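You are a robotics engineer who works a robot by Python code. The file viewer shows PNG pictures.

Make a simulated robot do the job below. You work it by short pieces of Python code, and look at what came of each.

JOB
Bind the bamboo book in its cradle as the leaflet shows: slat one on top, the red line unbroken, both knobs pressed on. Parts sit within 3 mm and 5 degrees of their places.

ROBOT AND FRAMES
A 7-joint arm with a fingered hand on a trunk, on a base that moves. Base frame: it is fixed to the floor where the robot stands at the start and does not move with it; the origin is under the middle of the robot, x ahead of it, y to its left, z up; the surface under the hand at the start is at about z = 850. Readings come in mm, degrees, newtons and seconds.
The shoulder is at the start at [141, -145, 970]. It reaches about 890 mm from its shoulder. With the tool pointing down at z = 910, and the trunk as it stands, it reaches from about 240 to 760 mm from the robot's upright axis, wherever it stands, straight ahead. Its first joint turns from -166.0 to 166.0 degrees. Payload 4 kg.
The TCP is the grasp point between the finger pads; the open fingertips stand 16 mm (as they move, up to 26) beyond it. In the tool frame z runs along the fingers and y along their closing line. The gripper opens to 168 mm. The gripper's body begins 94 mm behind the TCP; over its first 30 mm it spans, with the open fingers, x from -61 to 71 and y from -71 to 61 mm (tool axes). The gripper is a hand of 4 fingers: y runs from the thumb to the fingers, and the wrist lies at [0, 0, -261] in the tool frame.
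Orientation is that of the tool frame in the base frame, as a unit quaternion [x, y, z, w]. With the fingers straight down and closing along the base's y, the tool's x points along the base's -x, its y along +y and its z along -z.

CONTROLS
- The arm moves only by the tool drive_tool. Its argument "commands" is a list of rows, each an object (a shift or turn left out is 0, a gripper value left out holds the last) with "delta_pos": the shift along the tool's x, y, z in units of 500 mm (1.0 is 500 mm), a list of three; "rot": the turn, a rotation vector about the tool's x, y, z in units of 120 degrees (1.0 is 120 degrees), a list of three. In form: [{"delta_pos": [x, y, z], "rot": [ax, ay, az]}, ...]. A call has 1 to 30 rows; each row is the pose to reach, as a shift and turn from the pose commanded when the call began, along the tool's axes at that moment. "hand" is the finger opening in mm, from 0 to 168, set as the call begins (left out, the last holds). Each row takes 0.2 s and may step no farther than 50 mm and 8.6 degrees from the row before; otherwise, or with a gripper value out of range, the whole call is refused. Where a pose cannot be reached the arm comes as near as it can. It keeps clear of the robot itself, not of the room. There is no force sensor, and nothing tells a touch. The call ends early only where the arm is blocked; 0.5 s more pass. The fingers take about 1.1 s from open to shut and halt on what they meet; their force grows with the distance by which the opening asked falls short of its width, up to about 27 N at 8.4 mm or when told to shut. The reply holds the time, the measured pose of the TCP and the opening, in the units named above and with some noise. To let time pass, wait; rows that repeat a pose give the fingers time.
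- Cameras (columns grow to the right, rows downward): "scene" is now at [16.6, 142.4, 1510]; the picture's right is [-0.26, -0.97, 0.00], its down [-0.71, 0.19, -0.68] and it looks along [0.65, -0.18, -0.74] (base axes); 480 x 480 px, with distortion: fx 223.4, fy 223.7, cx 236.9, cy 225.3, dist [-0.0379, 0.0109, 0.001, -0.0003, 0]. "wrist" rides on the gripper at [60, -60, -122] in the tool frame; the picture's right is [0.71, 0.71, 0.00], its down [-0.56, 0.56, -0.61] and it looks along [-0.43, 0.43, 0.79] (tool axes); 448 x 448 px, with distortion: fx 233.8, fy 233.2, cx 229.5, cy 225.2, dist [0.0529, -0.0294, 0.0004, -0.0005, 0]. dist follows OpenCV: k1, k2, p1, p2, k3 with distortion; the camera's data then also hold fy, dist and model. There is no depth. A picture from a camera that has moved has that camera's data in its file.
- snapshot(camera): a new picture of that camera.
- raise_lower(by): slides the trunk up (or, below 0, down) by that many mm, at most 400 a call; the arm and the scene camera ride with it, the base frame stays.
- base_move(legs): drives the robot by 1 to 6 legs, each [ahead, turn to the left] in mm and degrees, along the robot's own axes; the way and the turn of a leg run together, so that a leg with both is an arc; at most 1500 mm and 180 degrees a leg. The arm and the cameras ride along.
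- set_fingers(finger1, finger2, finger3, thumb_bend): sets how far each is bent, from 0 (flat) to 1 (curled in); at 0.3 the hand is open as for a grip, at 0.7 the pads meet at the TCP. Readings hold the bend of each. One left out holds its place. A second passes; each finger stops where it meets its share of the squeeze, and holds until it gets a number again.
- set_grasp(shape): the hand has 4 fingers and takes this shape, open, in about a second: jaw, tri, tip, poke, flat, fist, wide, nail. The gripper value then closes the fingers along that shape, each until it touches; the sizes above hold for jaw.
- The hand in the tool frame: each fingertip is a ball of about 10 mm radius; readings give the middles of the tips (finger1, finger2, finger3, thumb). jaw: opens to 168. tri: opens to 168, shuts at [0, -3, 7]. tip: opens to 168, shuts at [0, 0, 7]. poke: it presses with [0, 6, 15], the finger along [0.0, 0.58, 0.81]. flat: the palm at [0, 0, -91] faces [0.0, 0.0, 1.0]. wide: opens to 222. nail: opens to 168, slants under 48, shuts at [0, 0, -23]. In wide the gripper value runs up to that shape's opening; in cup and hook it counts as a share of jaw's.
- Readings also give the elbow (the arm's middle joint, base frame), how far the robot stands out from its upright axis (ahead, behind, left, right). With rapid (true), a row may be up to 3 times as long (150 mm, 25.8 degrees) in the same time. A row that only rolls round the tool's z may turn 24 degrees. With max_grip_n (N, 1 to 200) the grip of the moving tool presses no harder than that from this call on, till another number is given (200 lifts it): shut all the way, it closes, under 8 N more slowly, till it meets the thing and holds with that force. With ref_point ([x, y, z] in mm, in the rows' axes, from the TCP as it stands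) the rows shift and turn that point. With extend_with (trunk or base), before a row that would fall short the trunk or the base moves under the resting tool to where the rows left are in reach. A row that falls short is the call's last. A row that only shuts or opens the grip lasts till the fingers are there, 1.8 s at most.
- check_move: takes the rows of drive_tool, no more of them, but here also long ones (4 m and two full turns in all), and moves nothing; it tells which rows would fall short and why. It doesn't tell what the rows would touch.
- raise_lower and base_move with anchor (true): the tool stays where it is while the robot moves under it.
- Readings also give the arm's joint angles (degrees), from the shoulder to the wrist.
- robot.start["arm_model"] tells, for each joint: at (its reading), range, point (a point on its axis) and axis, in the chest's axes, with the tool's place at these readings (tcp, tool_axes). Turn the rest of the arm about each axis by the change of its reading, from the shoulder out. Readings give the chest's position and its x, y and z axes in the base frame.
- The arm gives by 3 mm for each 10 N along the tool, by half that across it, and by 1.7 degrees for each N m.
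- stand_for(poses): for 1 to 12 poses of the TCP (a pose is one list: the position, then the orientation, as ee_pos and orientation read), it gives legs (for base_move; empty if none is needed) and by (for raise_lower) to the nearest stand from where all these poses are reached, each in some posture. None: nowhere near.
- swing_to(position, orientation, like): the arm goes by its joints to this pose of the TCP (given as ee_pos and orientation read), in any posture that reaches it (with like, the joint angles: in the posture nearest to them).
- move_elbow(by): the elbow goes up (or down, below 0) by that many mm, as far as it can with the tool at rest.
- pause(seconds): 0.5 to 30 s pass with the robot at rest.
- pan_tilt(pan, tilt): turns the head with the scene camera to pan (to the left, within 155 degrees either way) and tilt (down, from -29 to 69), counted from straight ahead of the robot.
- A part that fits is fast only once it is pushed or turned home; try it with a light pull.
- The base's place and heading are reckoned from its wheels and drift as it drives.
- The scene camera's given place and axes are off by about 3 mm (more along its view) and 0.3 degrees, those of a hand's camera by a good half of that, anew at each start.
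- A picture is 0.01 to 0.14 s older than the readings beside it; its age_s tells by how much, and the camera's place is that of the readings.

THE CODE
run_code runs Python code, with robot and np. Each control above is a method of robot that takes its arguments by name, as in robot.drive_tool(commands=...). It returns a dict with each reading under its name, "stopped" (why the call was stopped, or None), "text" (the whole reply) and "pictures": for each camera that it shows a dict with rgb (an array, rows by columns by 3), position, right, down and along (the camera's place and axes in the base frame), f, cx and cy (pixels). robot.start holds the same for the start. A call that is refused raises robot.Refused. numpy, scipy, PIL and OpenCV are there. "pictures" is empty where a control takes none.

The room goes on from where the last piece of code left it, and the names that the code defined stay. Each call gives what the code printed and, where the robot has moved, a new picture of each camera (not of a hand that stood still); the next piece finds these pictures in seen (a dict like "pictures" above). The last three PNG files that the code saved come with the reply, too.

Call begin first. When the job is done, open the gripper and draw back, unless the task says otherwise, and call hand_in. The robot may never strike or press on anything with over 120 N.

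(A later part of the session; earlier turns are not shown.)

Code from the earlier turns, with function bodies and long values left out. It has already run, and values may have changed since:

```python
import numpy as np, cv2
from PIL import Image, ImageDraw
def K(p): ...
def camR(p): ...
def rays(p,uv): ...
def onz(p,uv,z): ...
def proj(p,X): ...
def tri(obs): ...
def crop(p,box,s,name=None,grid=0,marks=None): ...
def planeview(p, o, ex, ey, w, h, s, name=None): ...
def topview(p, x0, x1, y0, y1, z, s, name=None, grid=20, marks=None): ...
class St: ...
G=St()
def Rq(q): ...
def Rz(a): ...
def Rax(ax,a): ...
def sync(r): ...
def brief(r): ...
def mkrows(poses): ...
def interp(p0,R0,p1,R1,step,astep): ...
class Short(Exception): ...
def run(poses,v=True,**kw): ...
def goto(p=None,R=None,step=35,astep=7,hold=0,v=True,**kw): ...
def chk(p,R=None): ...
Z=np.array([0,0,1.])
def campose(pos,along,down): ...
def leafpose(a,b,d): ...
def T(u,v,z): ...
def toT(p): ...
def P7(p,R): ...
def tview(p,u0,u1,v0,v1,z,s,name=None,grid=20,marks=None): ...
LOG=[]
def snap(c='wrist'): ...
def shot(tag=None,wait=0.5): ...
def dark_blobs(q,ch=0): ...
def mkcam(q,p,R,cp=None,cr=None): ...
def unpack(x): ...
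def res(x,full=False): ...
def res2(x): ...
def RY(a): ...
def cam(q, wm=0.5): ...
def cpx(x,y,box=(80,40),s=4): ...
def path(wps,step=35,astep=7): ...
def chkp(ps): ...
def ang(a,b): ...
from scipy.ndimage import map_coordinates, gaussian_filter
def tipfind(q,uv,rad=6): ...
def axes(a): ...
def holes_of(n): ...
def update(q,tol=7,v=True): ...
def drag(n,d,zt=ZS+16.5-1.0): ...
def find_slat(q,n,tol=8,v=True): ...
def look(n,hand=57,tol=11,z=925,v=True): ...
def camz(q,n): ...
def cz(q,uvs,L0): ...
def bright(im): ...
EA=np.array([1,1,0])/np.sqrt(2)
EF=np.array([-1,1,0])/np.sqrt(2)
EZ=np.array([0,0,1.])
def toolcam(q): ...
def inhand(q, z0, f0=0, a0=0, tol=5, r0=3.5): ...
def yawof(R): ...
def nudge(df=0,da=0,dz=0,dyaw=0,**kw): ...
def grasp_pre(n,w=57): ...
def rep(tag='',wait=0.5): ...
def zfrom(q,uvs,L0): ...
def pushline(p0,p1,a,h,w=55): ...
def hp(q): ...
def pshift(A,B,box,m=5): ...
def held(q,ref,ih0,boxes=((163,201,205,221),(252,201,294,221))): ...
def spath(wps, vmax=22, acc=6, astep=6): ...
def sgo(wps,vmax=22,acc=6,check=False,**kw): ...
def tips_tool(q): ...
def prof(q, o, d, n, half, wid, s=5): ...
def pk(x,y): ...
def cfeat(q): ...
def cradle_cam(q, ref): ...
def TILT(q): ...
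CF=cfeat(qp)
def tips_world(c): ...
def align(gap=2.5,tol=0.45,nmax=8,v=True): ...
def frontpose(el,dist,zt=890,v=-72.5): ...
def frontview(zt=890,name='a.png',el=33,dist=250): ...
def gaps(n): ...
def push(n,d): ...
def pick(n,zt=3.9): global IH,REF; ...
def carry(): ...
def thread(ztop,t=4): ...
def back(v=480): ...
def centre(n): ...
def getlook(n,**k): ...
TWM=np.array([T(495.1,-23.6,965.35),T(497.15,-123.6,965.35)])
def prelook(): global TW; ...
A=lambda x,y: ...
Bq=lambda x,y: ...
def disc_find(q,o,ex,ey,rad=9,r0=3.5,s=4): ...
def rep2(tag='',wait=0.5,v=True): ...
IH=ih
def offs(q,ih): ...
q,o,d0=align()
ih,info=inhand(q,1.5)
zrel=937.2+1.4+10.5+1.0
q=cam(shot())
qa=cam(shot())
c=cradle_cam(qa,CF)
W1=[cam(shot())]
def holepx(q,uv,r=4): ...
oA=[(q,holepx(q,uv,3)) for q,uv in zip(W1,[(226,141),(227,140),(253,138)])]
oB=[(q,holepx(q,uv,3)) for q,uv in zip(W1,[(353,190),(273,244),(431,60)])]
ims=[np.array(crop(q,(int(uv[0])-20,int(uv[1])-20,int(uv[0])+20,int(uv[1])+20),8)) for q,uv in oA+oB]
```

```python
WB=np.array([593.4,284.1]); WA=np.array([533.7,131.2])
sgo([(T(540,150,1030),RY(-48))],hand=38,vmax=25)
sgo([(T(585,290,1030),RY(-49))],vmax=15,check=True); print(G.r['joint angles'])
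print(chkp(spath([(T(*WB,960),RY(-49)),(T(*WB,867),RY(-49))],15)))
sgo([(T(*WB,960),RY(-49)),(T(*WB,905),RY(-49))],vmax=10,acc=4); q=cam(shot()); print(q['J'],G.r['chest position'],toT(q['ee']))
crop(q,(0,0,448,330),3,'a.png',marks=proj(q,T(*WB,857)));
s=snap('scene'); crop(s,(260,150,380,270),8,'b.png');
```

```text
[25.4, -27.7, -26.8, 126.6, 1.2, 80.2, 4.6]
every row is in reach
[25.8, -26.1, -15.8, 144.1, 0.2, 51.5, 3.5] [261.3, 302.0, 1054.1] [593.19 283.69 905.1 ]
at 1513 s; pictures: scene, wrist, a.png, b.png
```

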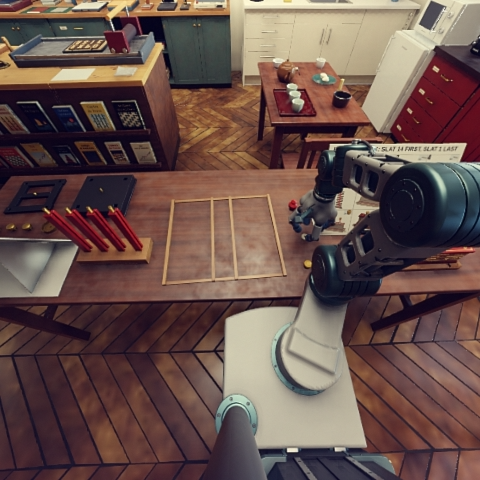

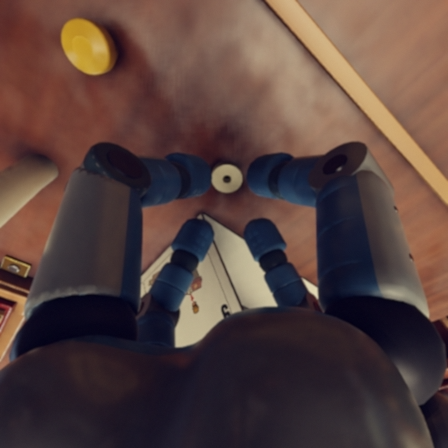

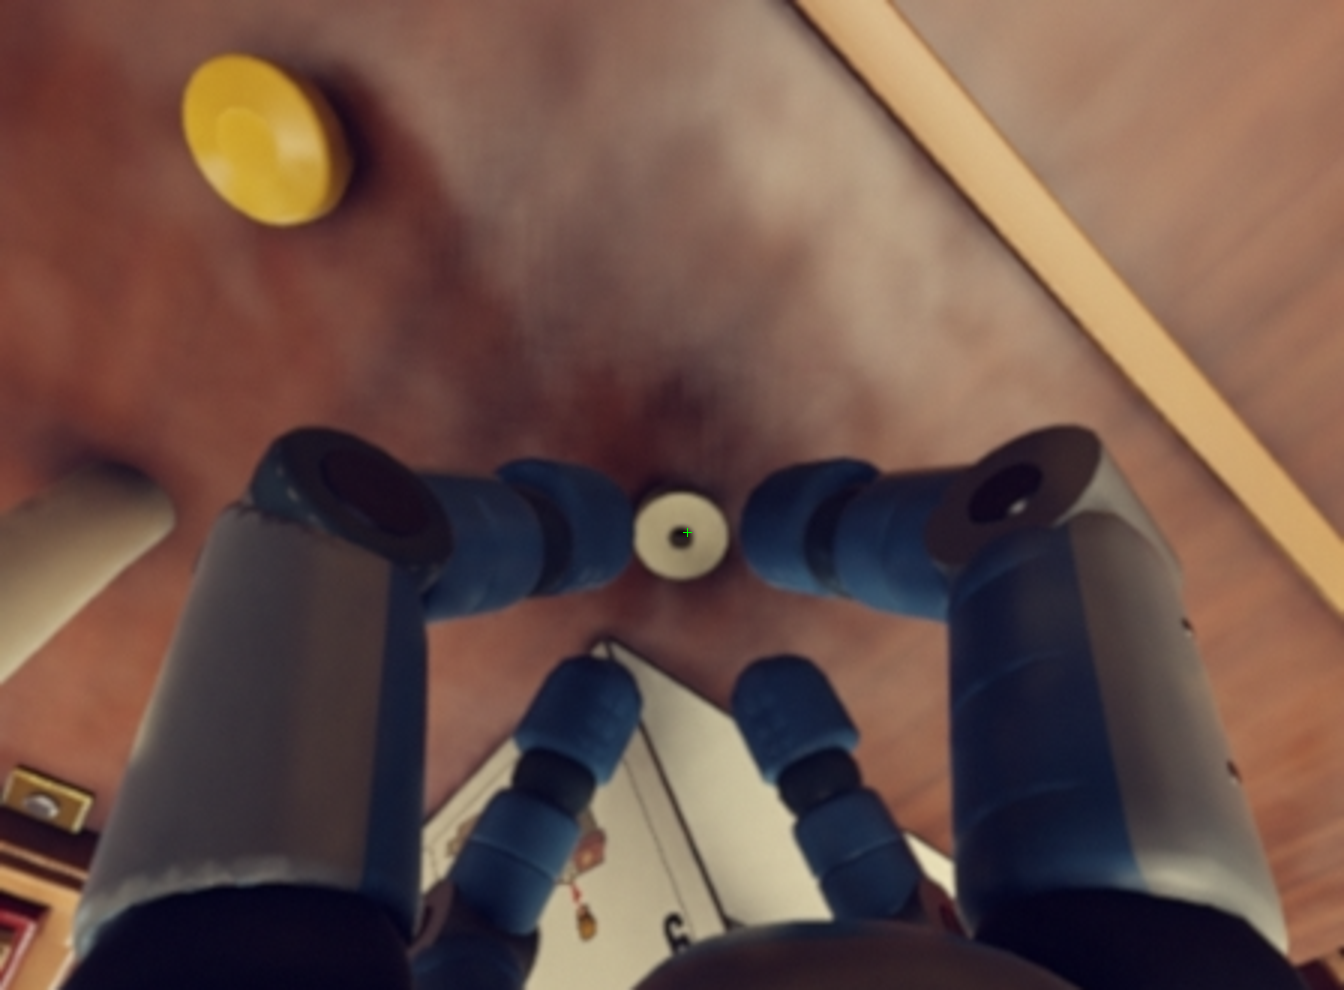

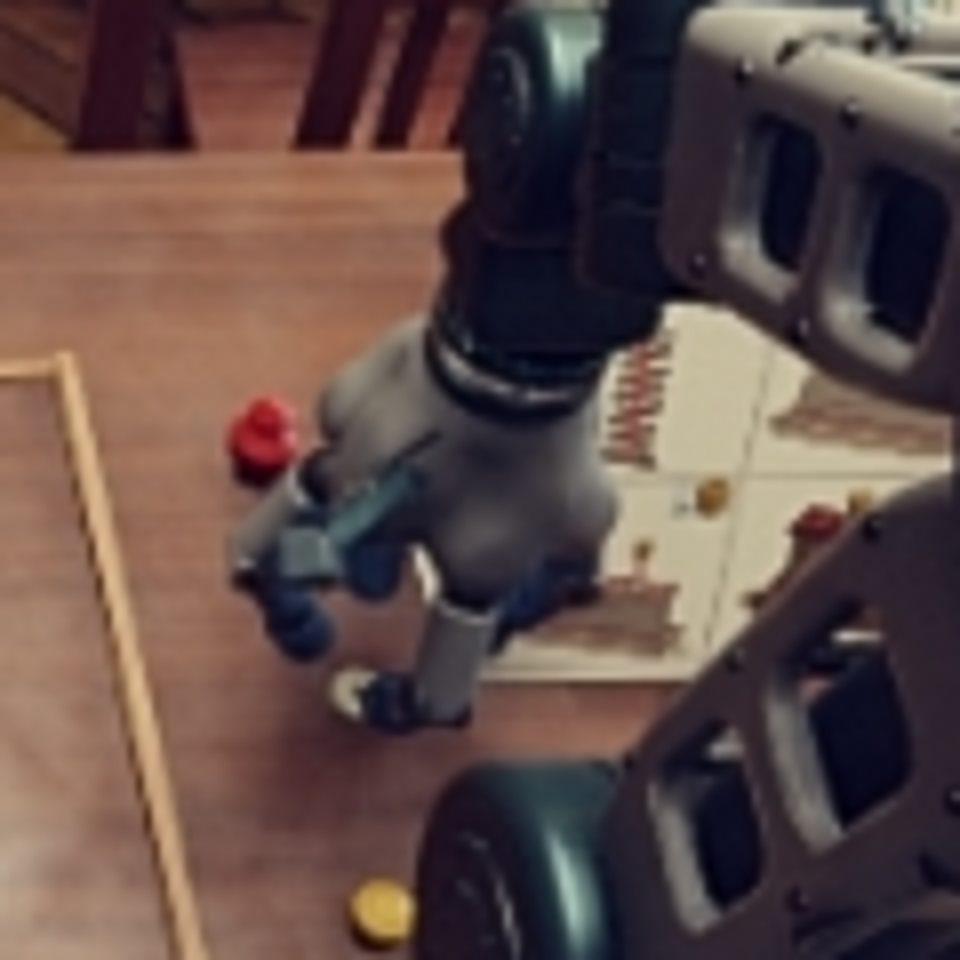

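```python
print('leaflet corner',toT(onz(q,(202,212.5),852)))
CH=(0.6,0.4)
def wpos(q,z0,f0=0,a0=0,tol=5):
    c=toolcam(q); o=EF*f0+EA*a0+EZ*z0
    d,sc,r,e=disc_find(c,o,EF,EA,tol,3.2); return np.array([f0+d[0],a0+d[1]]),sc,r,e
ZWA=857.0
for z in (885,875):
    goto(G.p+Z*(z-G.p[2]),hand=33,step=6,hold=2,v=False)
    q=cam(shot()); w_,sc,r_,e=wpos(q,q['position'][2]-122-ZWA); print(w_,sc,r_,e,toT(q['ee']))
    if sc<0.5: raise Exception('hole')
    nudge(w_[0],w_[1],step=3)
ims=[]
for z in (869.5,868.3,867.2,866.4):
    nudge(dz=z-G.p[2],step=3); q=cam(shot()); print(z,wpos(q,10)[0],toT(q['ee']),q['tips'][:,2],q['J'])
qa=q
crop(q,(150,130,310,270),6,'a.png');
```

```text
leaflet corner [600.   239.64 852.  ]
[ 0.7  -1.98] 1.1747959 3.301920112503288 0.06944480254124688 [593.41 283.65 886.1 ]
[1.1  0.21] 1.0469666 3.273724339625008 0.06233382172438023 [592.45 282.57 876.4 ]
869.5 [-1.56  0.41] [592.84 281.53 868.7 ] [6.5 6.9 6.7 7.1] [31.7, -35.1, -7.8, 145.8, 0.1, 42.0, 6.7]
868.3 [-0.74  0.01] [592.31 281.18 867.6 ] [6.5 6.9 6.7 7.1] [33.9, -38.6, -6.7, 145.0, 0.1, 41.6, 8.1]
867.2 [-1.04  0.43] [593.11 280.88 868.4 ] [6.5 6.9 6.7 7.1] [35.8, -41.6, -6.0, 144.2, 0.2, 41.8, 9.1]
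866.4 [-0.54  0.02] [593.11 281.29 868.6 ] [6.5 6.9 7.1 7.1] [35.7, -41.6, -6.0, 144.2, 0.2, 41.7, 9.2]
at 1522 s; pictures: scene, wrist, a.png
```

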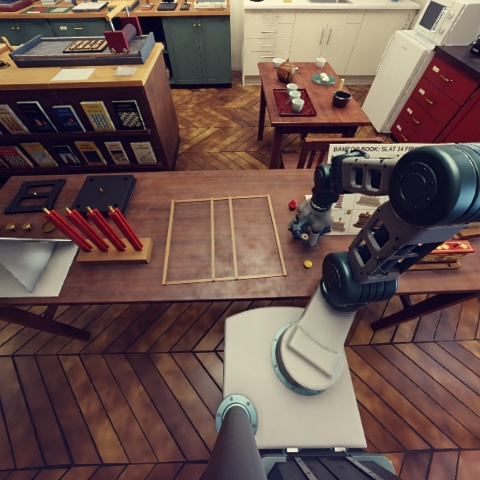

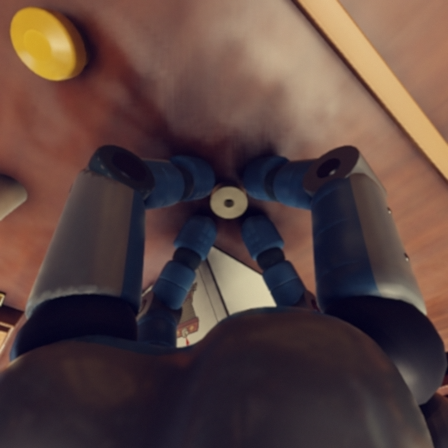

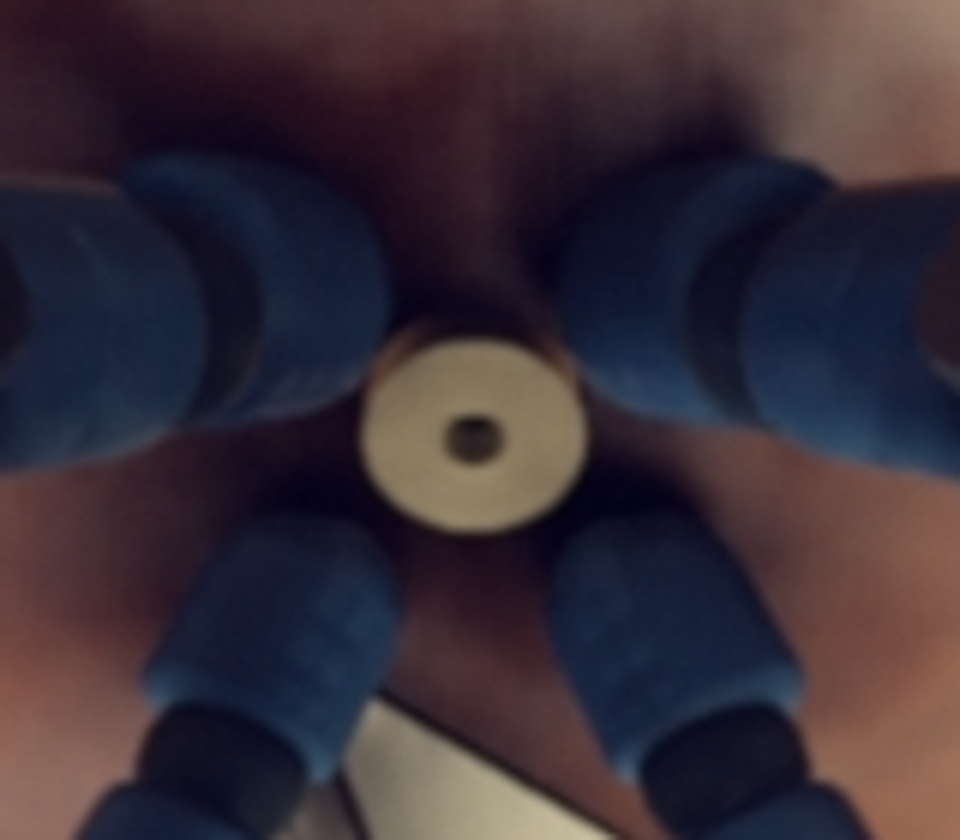

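```python
nudge(dz=0.9)
goto(hand=0,max_grip_n=5,hold=6,v=False)
ims=[]
q=cam(shot()); print(wpos(q,10),q['w'],q['tips'].tolist(),toT(q['ee'])); ims.append(q)
nudge(dz=4,step=2); q=cam(shot()); print(wpos(q,10),q['w'],toT(q['ee'])); ims.append(q)
for i in range(3):
    q=cam(shot(wait=2)); print(wpos(q,10),q['w'],q['tips'][:,2])
ims.append(q)
Image.fromarray(np.hstack([bright(crop(x,(190,160,270,250),6)) for x in ims])).save('a.png')
```

```text
(array([0.47, 0.74]), np.float32(0.5300386), np.float64(3.191333294776271), np.float64(0.1703625922150828)) 17.0 [[17.6, 0.1, 7.5], [0.2, 17.7, 5.7], [-17.0, -0.6, 7.1], [0.2, -17.6, 6.5]] [592.91 281.65 868.3 ]
(array([-3.73,  2.89]), np.float32(-0.101177216), np.float64(3.6738139629151725), np.float64(0.8309613694356097)) 1.5 [592.92 280.83 874.  ]
(array([-3.37,  2.45]), np.float32(-0.13749671), np.float64(3.1132344084100843), np.float64(0.8244853013438795)) 0.7 [6.9 6.7 7.2 7.1]
(array([-3.83,  3.17]), np.float32(-0.09958434), np.float64(3.8265484802929817), np.float64(0.8512495127051652)) 0.6 [6.9 6.7 7.2 7.1]
(array([-4.66,  2.68]), np.float32(-0.08699179), np.float64(3.42719901585879), np.float64(0.8188868169963326)) 0.6 [6.9 6.7 7.2 7.1]
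at 1532 s; pictures: scene, wrist, a.png
```

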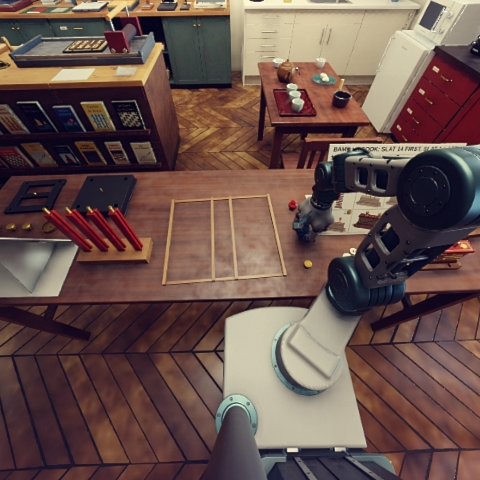

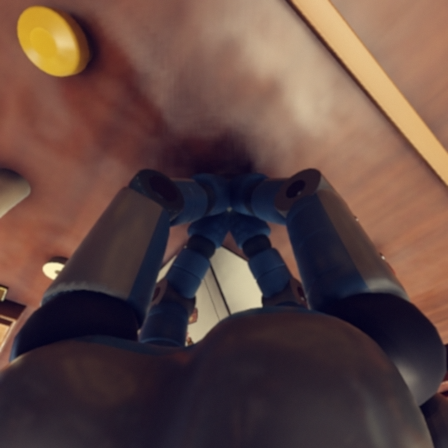

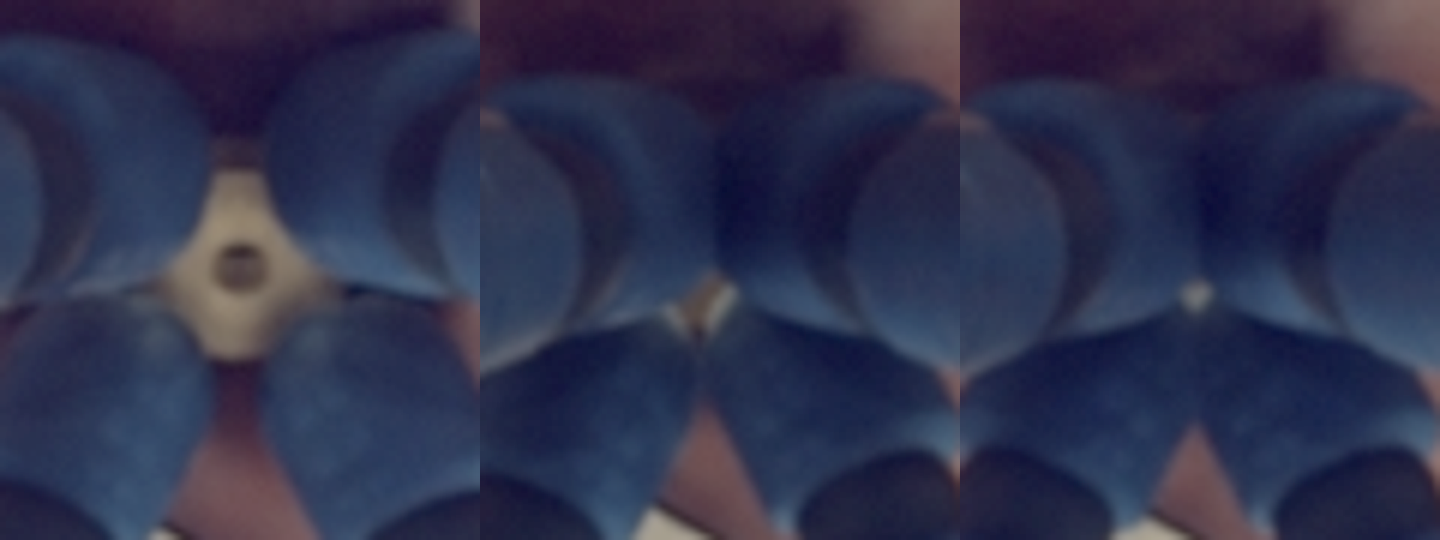

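```python
nudge(dz=25,step=6); goto(hand=36,hold=4,v=False)
nudge(dz=10); q=cam(shot()); w_,sc,r_,e=wpos(q,q['position'][2]-122-ZWA,tol=7); print(w_,sc); WB=toT(G.p+G.R@(EF*w_[0]+EA*w_[1]))[:2]; print(WB)
sgo([(T(590,290,990),RY(-49)),(T(620,450,1000),RY(-20)),(T(610,675,950),RY(49))],vmax=25,check=True); print(G.r['joint angles'])
r=robot.set_grasp(shape='nail')
for w in (60,48,42,35,25,15,35):
    goto(hand=w,hold=4,v=False); q=cam(shot()); print(w,q['w'],q['tips'].tolist())
sgo([(T(610,675,860),RY(49))],vmax=12,acc=4)
for z in np.arange(854,833,-2.):
    nudge(dz=z-G.p[2]); q=cam(shot()); e=toT(q['ee']-q['cp']); print(z,e,q['w'],q['tips'][:,2],q['tips'][[0,2],0],q['tips'][[1,3],1])
    if e[2]>6: break
qa=q
nudge(dz=40,step=10)
crop(qa,(60,100,400,330),3.5,'a.png');
```

```text
[-0.02  1.85] 0.07280588
[594.63 282.81]
[4.3, -62.3, 18.0, 95.5, -0.1, 66.5, -36.6]
60 60.0 [[123.8, -0.4, -12.3], [-0.3, 39.2, -9.1], [-123.9, 0.1, -12.8], [0.1, -39.0, -8.4]]
48 47.0 [[123.8, -0.4, -12.3], [0.0, 33.1, -22.5], [-125.0, -0.3, -13.1], [0.7, -33.6, -22.1]]
42 41.8 [[123.8, -0.4, -12.3], [-0.2, 31.2, -22.9], [-123.3, 0.4, -13.3], [-0.3, -29.8, -22.6]]
35 34.8 [[124.2, 0.0, -13.6], [0.5, 26.5, -24.0], [-123.3, 0.4, -13.3], [-0.1, -27.4, -23.4]]
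25 24.9 [[124.2, 0.0, -13.6], [0.0, 21.3, -22.6], [-123.3, 0.4, -13.3], [1.1, -21.6, -23.6]]
15 14.7 [[124.0, -0.4, -12.6], [-0.4, 16.5, -23.1], [-123.3, 0.4, -13.3], [0.4, -17.7, -23.3]]
35 34.3 [[124.0, -0.4, -12.6], [-0.5, 27.8, -22.7], [-123.3, 0.4, -13.3], [0.0, -27.0, -23.6]]
854.0 [-0.57  0.14 -0.4 ] 34.3 [-12.6 -22.7 -13.3 -23.6] [ 124.  -123.3] [ 27.8 -27. ]
852.0 [-1.06  0.01 -0.2 ] 34.3 [-12.6 -22.7 -13.3 -23.6] [ 124.  -123.3] [ 27.8 -27. ]
850.0 [-0.25 -1.44  1.4 ] 34.3 [-12.6 -22.7 -13.3 -23.6] [ 124.  -123.3] [ 27.8 -27. ]
848.0 [0.18 0.03 0.  ] 34.3 [-12.6 -22.7 -13.3 -23.6] [ 124.  -123.3] [ 27.8 -27. ]
846.0 [ 0.57 -0.28 -0.6 ] 34.3 [-12.1 -22.7 -13.  -23.6] [ 125.3 -124.9] [ 27.8 -27. ]
844.0 [ 0.16 -0.29  1.7 ] 34.3 [-13.8 -22.7 -12.7 -23.6] [ 125.3 -124.8] [ 27.8 -27. ]
842.0 [0.26 1.29 1.5 ] 34.3 [-13.8 -22.7 -12.  -23.6] [ 125.3 -123.8] [ 27.8 -27. ]
840.0 [0.23 1.39 3.5 ] 34.3 [-13.4 -22.7 -12.  -23.6] [ 124.9 -123.8] [ 27.8 -27. ]
838.0 [-0.26  0.12  5.2 ] 34.3 [-14.6 -22.7 -14.7 -23.6] [ 125.1 -126.7] [ 27.8 -27. ]
836.0 [0.63 0.67 6.9 ] 34.3 [-14.1 -22.7 -14.  -23.6] [ 126.8 -126.3] [ 27.8 -27. ]
at 1573 s; pictures: scene, wrist, a.png
```

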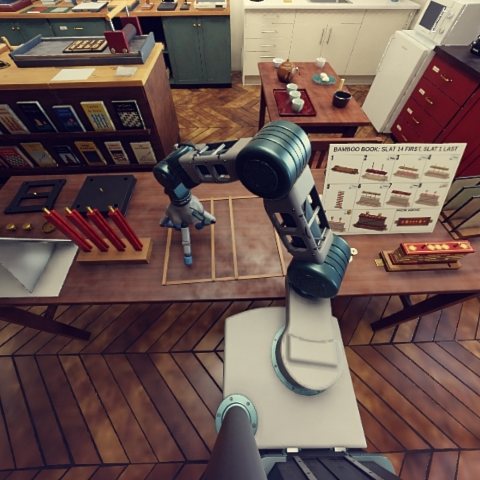

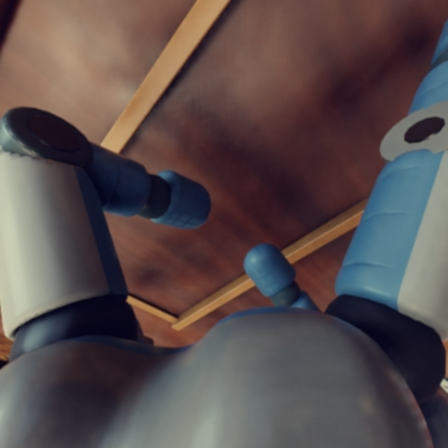

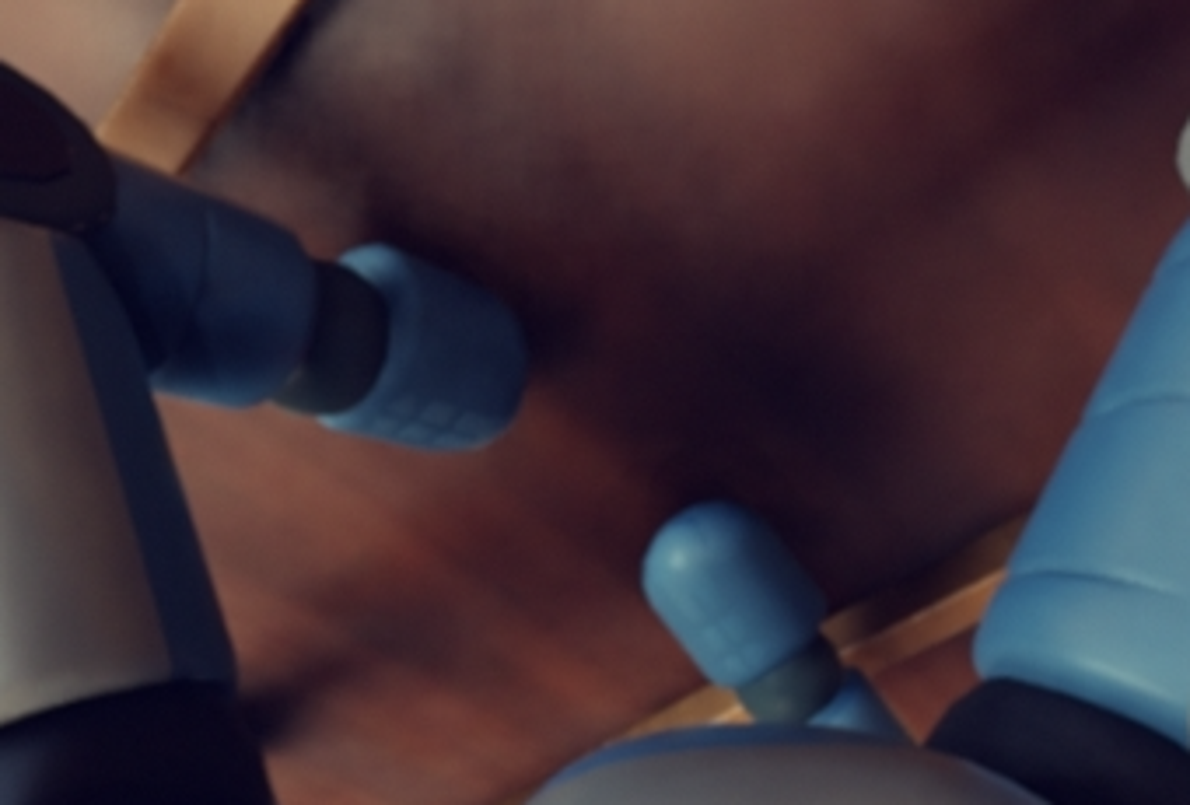

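```python
nudge(dz=70,step=20); r=robot.set_grasp(shape='jaw'); goto(hand=36,hold=3,v=False)
sgo([(T(620,450,1000),RY(-20)),(T(590,290,990),RY(-49))],vmax=25,check=True)
sgo([(T(*WB,960),RY(-49)),(T(*WB,890),RY(-49))],vmax=12,acc=4); print(G.r['joint angles'])
def wcentre(zs=(884,874),w=33,ztop=None):
    ztop=ZWA if ztop is None else ztop
    for z in zs:
        goto(G.p+Z*(z-G.p[2]),hand=w,step=6,hold=2,v=False)
        q=cam(shot()); w_,sc,r_,e=wpos(q,q['position'][2]-122-ztop); print(w_,sc,r_,e,toT(q['ee']))
        if sc<0.4: raise Exception('hole')
        nudge(w_[0],w_[1],step=3)
wcentre()
nudge(dz=868-G.p[2],step=3); q=cam(shot()); print(wpos(q,10)[0],toT(q['ee']),q['J']); ims=[q]
goto(hand=0,max_grip_n=1.5,hold=6,v=False)
for i in range(3):
    q=cam(shot()); t=q['tips']; print(wpos(q,10)[0],q['w'],np.hypot(t[:,0],t[:,1]),t[:,2],toT(q['ee']))
ims.append(q)
Image.fromarray(np.hstack([bright(crop(x,(190,160,270,250),6)) for x in ims])).save('a.png')
```

```text
[43.3, -52.7, -6.1, 138.8, -0.2, 47.1, 12.9]
[-4.31 -1.64] -0.009016037 3.2583805418086254 0.7800844709501966 [594.66 282.43 883.3 ]
Traceback (most recent call last):
  File "code108", line 12, in <module>
    wcentre()
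    ~~~~~~~^^
  File "code108", line 10, in wcentre
    if sc<0.4: raise Exception('hole')
               ^^^^^^^^^^^^^^^^^^^^^^^
Exception: hole
at 1587 s; pictures: scene, wrist
```

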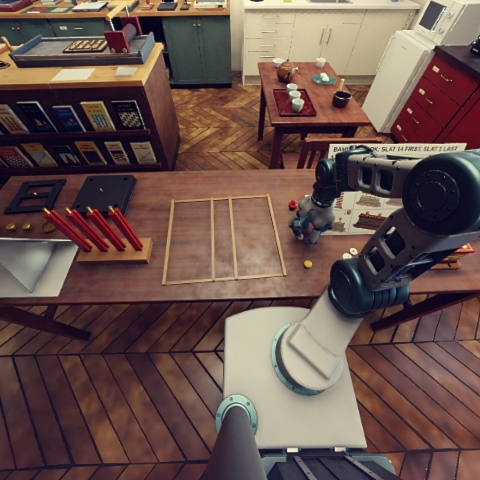

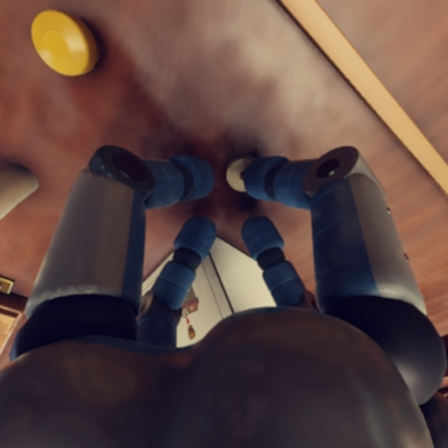

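```python
q=LOG[-1]; WB=toT(onz(q,(244,174),ZWA))[:2]; print(WB)
goto(T(*WB,886),step=6,v=False)
wcentre()
nudge(dz=868-G.p[2],step=3); q=cam(shot()); print(wpos(q,10)[0],toT(q['ee']),q['J']); ims=[q]
goto(hand=0,max_grip_n=1.5,hold=6,v=False)
for i in range(3):
    q=cam(shot()); t=q['tips']; print(wpos(q,10)[0],q['w'],np.hypot(t[:,0],t[:,1]),t[:,2],toT(q['ee']))
ims.append(q)
Image.fromarray(np.hstack([bright(crop(x,(190,160,270,250),6)) for x in ims])).save('a.png')
```

```text
[592.53 300.95]
[ 3.   -0.87] 1.6386073 3.197018477318127 0.027572012832150435 [592.53 301.22 883.4 ]
[0.06 1.22] 1.6603172 3.2344208769500282 0.03450690129182502 [593.02 297.83 873.5 ]
[-0.48 -0.08] [595.21 298.94 867.8 ] [43.2, -56.3, -2.0, 139.8, -0.1, 41.9, 16.6]
[1.5  0.56] 17.0 [18.3 19.2 18.7 17.3] [7.1 6.3 6.4 6.9] [594.99 298.98 867.7 ]
[1.51 0.56] 17.0 [18.3 19.2 18.7 17.3] [7.1 6.3 6.4 6.9] [594.99 298.98 867.7 ]
[1.5  0.55] 17.0 [18.3 19.2 18.7 17.3] [7.1 6.3 6.4 6.9] [595.02 298.89 867.7 ]
at 1597 s; pictures: scene, wrist, a.png
```

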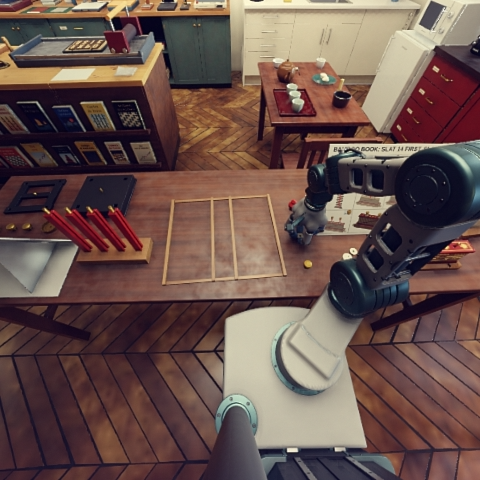

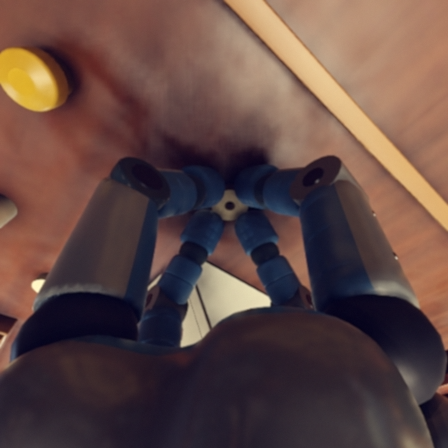

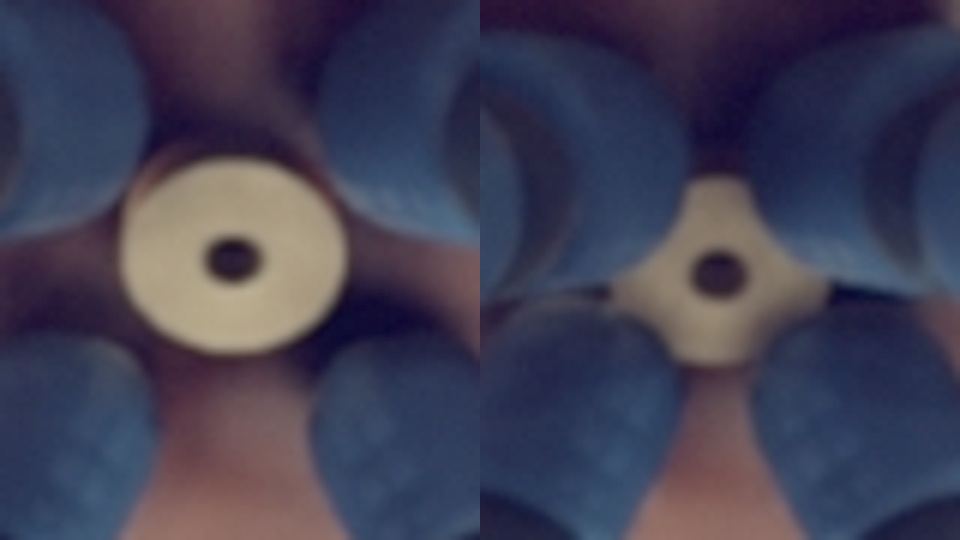

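```python
def wz(q):
    # washer height in the tool frame if it is centred
    p_,sc,r_,e=wpos(q,10,tol=6); return 10-p_[0]*(132/85.),p_[1],sc
p0=G.p.copy(); ims=[]
for w in (23,21.5,20):
    goto(hand=31,hold=3,v=False); goto(p0,step=2,v=False)
    q=cam(shot()); w_,sc,_,_=wpos(q,10.5,tol=7)
    if sc<0.4: print('lost'); break
    if np.hypot(*w_)>1: nudge(w_[0],w_[1],step=2); p0=G.p.copy()
    goto(hand=w,max_grip_n=5,hold=4,v=False)
    q=cam(shot()); t=q['tips']; print(w,'grip',np.round(wz(q),2),q['w'],np.hypot(t[:,0],t[:,1]),toT(q['ee'])); ims.append(q)
    nudge(dz=4,step=2); q=cam(shot()); print('   up',np.round(wz(q),2),q['w'],toT(q['ee'])); ims.append(q)
    if wz(q)[0]<12.5 and wz(q)[2]>0.4: print('lifted?'); break
Image.fromarray(np.hstack([bright(crop(x,(200,165,260,245),4)) for x in ims])).save('a.png')
```

```text
23 grip [8.95 0.13 1.32] 23.2 [18.9 19.3 19.  20. ] [595.22 298.11 868.2 ]
   up [13.81 -0.7   1.37] 23.8 [596.46 296.99 871.6 ]
21.5 grip [9.09 0.03 1.34] 21.4 [20.2 20.5 20.7 19.8] [595.69 297.93 868.8 ]
   up [13.04  0.04  1.39] 21.4 [597.14 296.76 871.7 ]
20 grip [8.65 0.48 1.38] 19.4 [20.1 20.3 20.2 19.4] [596.58 298.06 868.7 ]
   up [12.84  0.08  1.24] 19.4 [596.84 297.1  872.5 ]
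at 1614 s; pictures: scene, wrist, a.png
```

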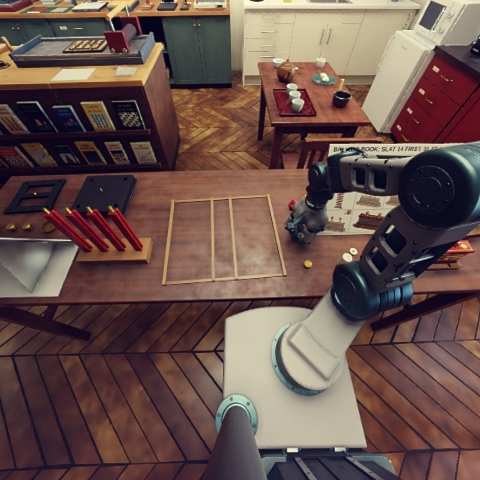

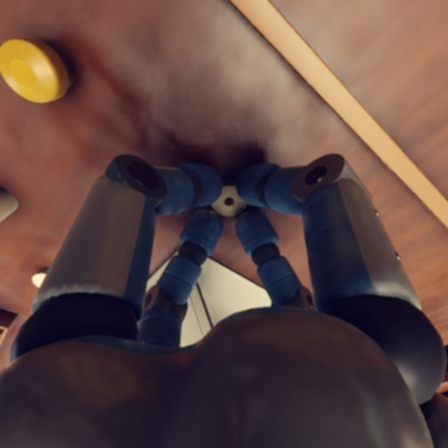

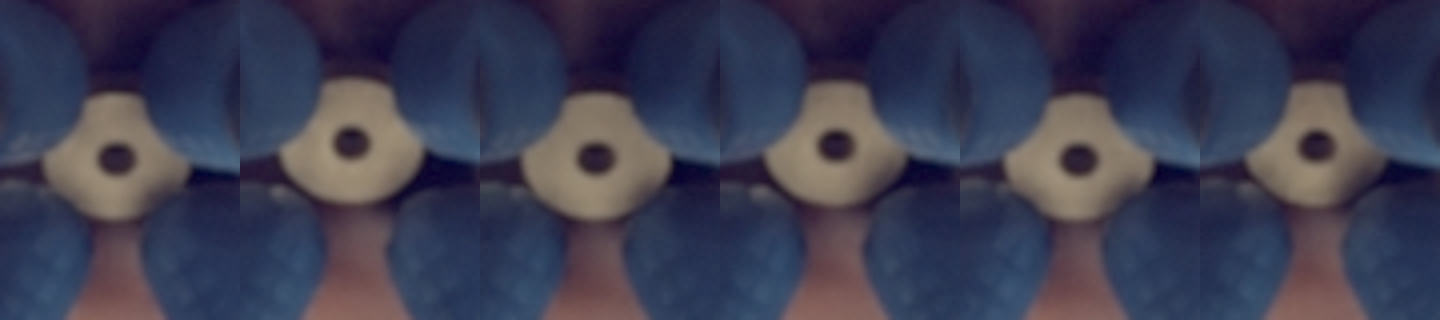

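```python
import inspect
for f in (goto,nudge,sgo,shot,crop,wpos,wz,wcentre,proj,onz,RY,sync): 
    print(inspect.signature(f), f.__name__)
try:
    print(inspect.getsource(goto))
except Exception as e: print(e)
print(toT(G.p))
```

```text
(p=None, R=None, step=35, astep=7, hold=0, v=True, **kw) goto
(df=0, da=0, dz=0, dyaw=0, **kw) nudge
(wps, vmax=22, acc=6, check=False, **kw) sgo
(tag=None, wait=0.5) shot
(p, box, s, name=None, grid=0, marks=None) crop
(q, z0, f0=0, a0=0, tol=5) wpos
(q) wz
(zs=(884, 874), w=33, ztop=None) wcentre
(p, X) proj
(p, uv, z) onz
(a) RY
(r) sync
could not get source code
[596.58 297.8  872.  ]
at 1614 s; pictures: none, as the robot has not moved
```

```python
r=goto(T(596.6,297.8,960),hand=60)
r=robot.set_grasp(shape='nail'); 
r=goto(hand=36,hold=6,max_grip_n=5)
q1=shot(); print(q1['tips'], q1['w'])
crop(q1,(112,112,336,336),4,'a.png')
r=goto(hand=10,hold=6)
q2=shot(); print(q2['tips'], q2['w'])
crop(q2,(112,112,336,336),4,'b.png')
print(r['text'])
```

```text
t 1615.5 ee [653.7, 132.8, 961.4] err [ 0.35 -0.44  1.4 ] rerr [ 0.11 -0.35  0.2 ] w 58.8 J [45.5, -58.7, -12.0, 128.8, -0.3, 62.8, 16.8] stopped None
t 1620.1 ee [653.7, 132.8, 961.2] err [ 0.35 -0.44  1.2 ] rerr [ 0.13 -0.19  0.2 ] w 35.4 J [45.5, -58.6, -11.9, 128.7, -0.2, 62.9, 16.7] stopped None
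[[ 124.     0.   -12.6]
 [   0.2   26.9  -22.7]
 [-124.2    0.8  -12. ]
 [   0.2  -27.8  -22.3]] 35.4
t 1622.8 ee [653.7, 132.8, 961.2] err [ 0.35 -0.44  1.2 ] rerr [ 0.13 -0.19  0.2 ] w 9.8 J [45.5, -58.6, -11.9, 128.7, -0.2, 62.9, 16.7] stopped None
[[ 124.1   -0.1  -12.2]
 [   0.1   13.9  -23.9]
 [-124.2    0.8  -12. ]
 [  -0.1  -14.6  -22.7]] 9.8
t: 1622.8
ee_pos: [653.7, 132.8, 961.2]
orientation: [0.813, 0.582, 0.002, 0.0]
width: 9.8
shape: nail
bend: [0.05, 0.75, 0.05, 0.54]
fingertips: [[124.1, -0.1, -12.2], [0.1, 13.9, -23.9], [-124.2, 0.8, -12.0], [-0.1, -14.6, -22.7]]
joint angles: [45.5, -58.6, -11.9, 128.7, -0.2, 62.9, 16.7]
elbow: [378.2, 143.6, 1315.2]
joints allow a turn about the tool's z of: [190.0, -190.0]
trunk travel left (down, up): [-538.0, 52.0]
robot x, y, heading: [253.7, 299.9, -15.7]
stands out: [509.0, 255.0, 267.0, 267.0]
chest position: [260.8, 302.3, 1053.1]
chest axes: [[0.9638, -0.2665, 0.0], [0.2665, 0.9638, 0.0], [0.0, 0.0, 1.0]]
head pan, tilt: [0.0, 55.0]
at 1623 s; pictures: scene, wrist, a.png, b.png
```

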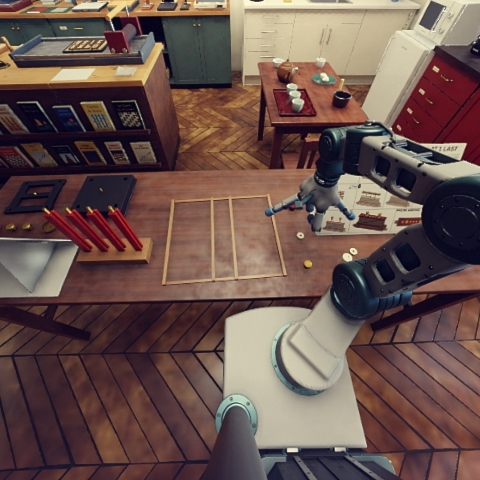

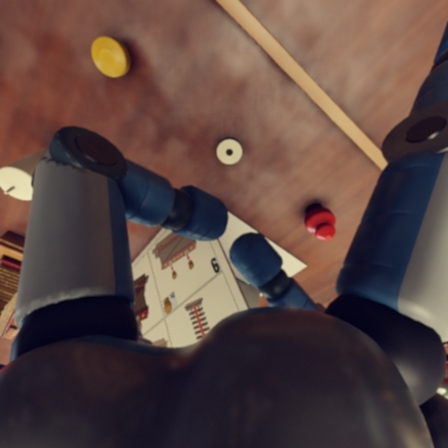

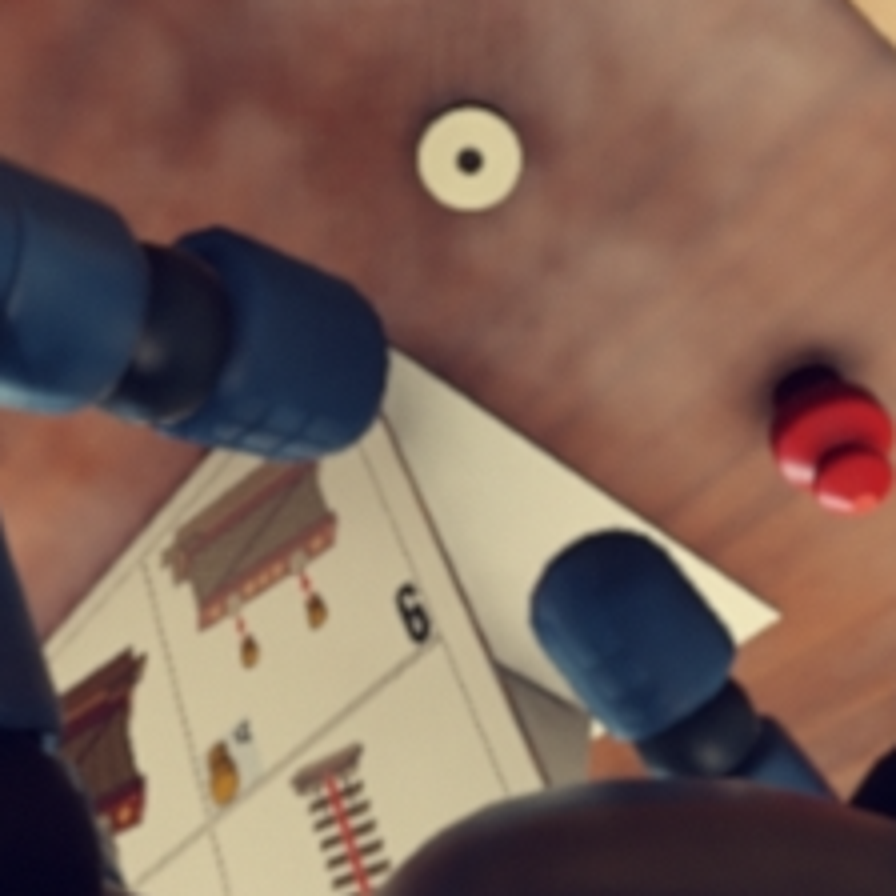

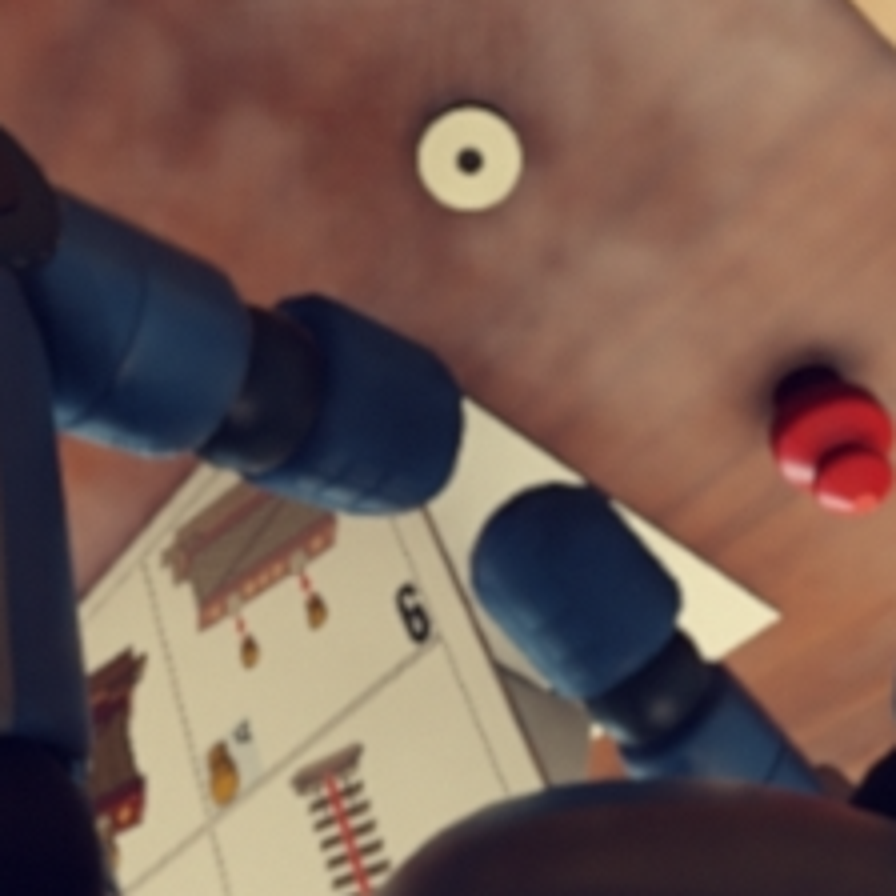

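```python
def tipsof(r): return np.array(r['fingertips'])
r=goto(hand=36,hold=4,v=False)
r=robot.set_fingers(finger1=0.0,finger3=0.0); print('idle 0',r['bend'],r['fingertips'],r['width'])
r=robot.set_grasp(shape='tip'); 
r=goto(hand=6,hold=10,v=False); print(r['bend'],r['fingertips'],r['width'])
q1=shot()
crop(q1,(112,60,336,284),4,'a.png')
r=goto(hand=60,hold=6,v=False); print(r['bend'],r['fingertips'],r['width'])
q2=shot()
crop(q2,(80,60,304,284),4,'b.png')
```

```text
idle 0 [0.0, 0.68, 0.0, 0.45] [[125.7, 0.1, -14.2], [0.7, 27.5, -23.4], [-126.1, 0.4, -14.6], [0.1, -27.9, -22.5]] 114.1
[0.04, 0.68, 0.04, 0.69] [[124.1, 0.2, -13.4], [0.2, 13.8, 6.5], [-123.7, 1.7, -13.4], [-0.3, -13.1, 6.9]] 4.7
[0.04, 0.56, 0.04, 0.56] [[124.1, 0.2, -13.4], [-0.2, 39.1, 6.7], [-123.7, 1.7, -13.4], [0.8, -39.7, 7.4]] 59.6
at 1635 s; pictures: scene, wrist, a.png, b.png
```

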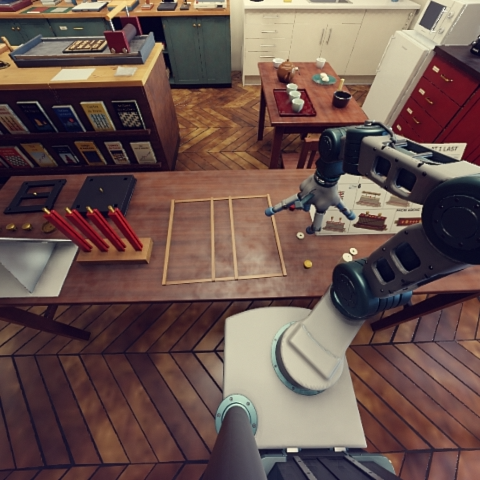

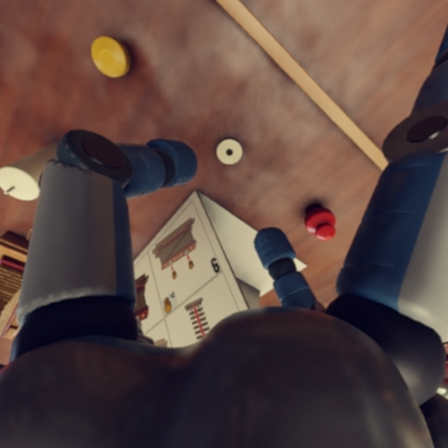

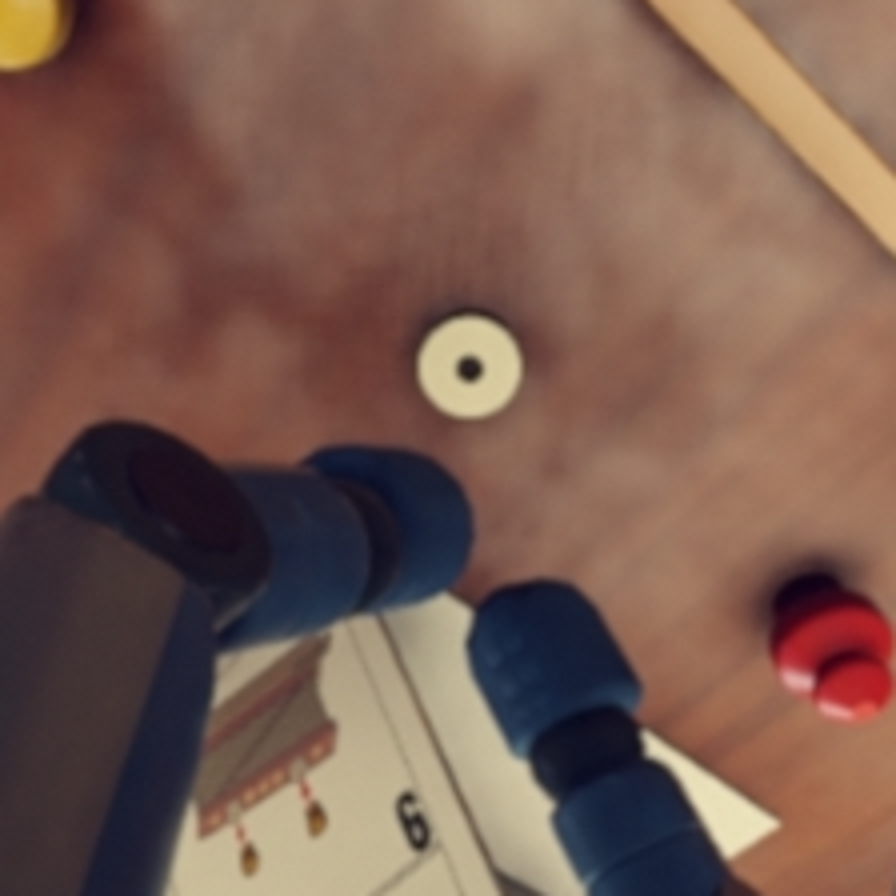

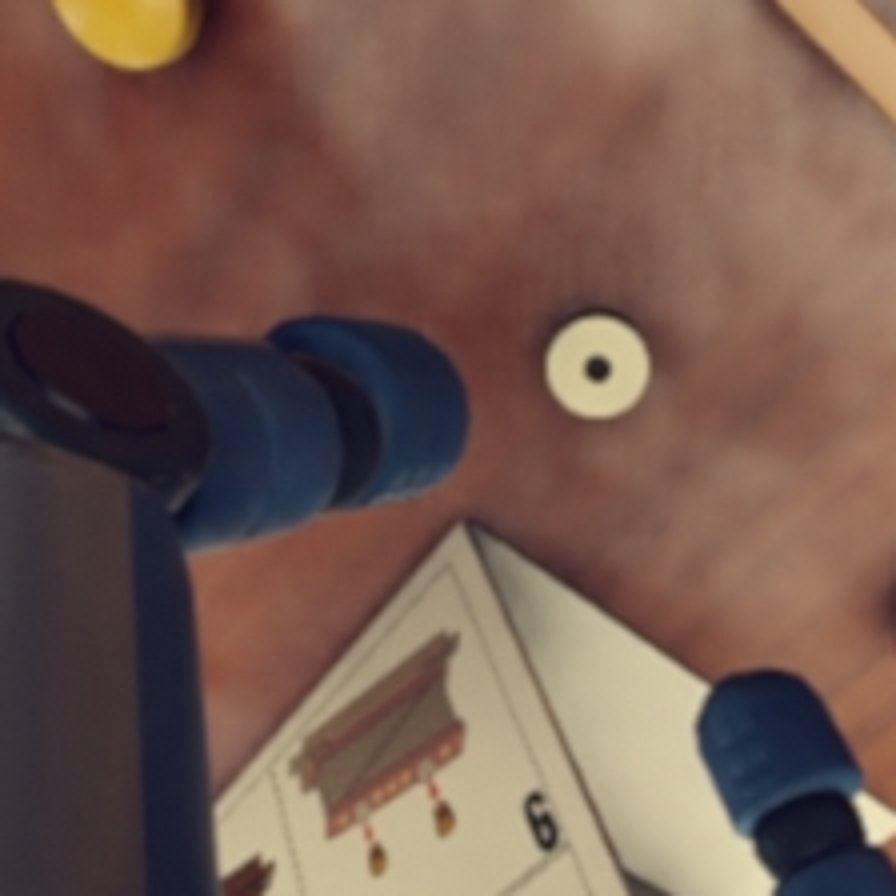

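```python
r=robot.set_grasp(shape='jaw')
r=goto(hand=110,hold=2,v=False)
r=goto(T(470,300,960),RY(0))
r=goto(T(470,300,915),RY(0))
q1=shot()
for z in (850,857): print(proj(q1,T(596,298,z)))
uv=np.array(proj(q1,T(596,298,854))).ravel()
x,y=int(uv[0]),int(uv[1])
crop(q1,(x-20,y-20,x+20,y+20),20,'a.png')
print(toT(q1['cp']) if 'cp' in q1 else '', q1.keys())
```

```text
t 1639.6 ee [529.6, 168.6, 961.0] err [-2.03  0.47  1.  ] rerr [-0.27 -0.24  0.16] w 109.8 J [58.7, -89.2, -31.5, 144.4, 0.9, 66.9, -16.0] stopped None
t 1640.3 ee [531.1, 169.0, 914.2] err [-0.53  0.87 -0.8 ] rerr [-0.2   0.11 -0.  ] w 109.9 J [69.8, -99.0, -18.4, 144.2, 0.3, 54.4, -16.4] stopped None
[227.82 269.75]
[227.78 274.38]
[470. 300. 915.] dict_keys(['position', 'right', 'down', 'along', 'f', 'cx', 'cy', 'fy', 'dist', 'model', 'age_s', 'rgb', 'ee', 'Rm', 'cp', 'cR', 'tag', 'J', 'tips', 'w'])
at 1641 s; pictures: scene, wrist, a.png
```

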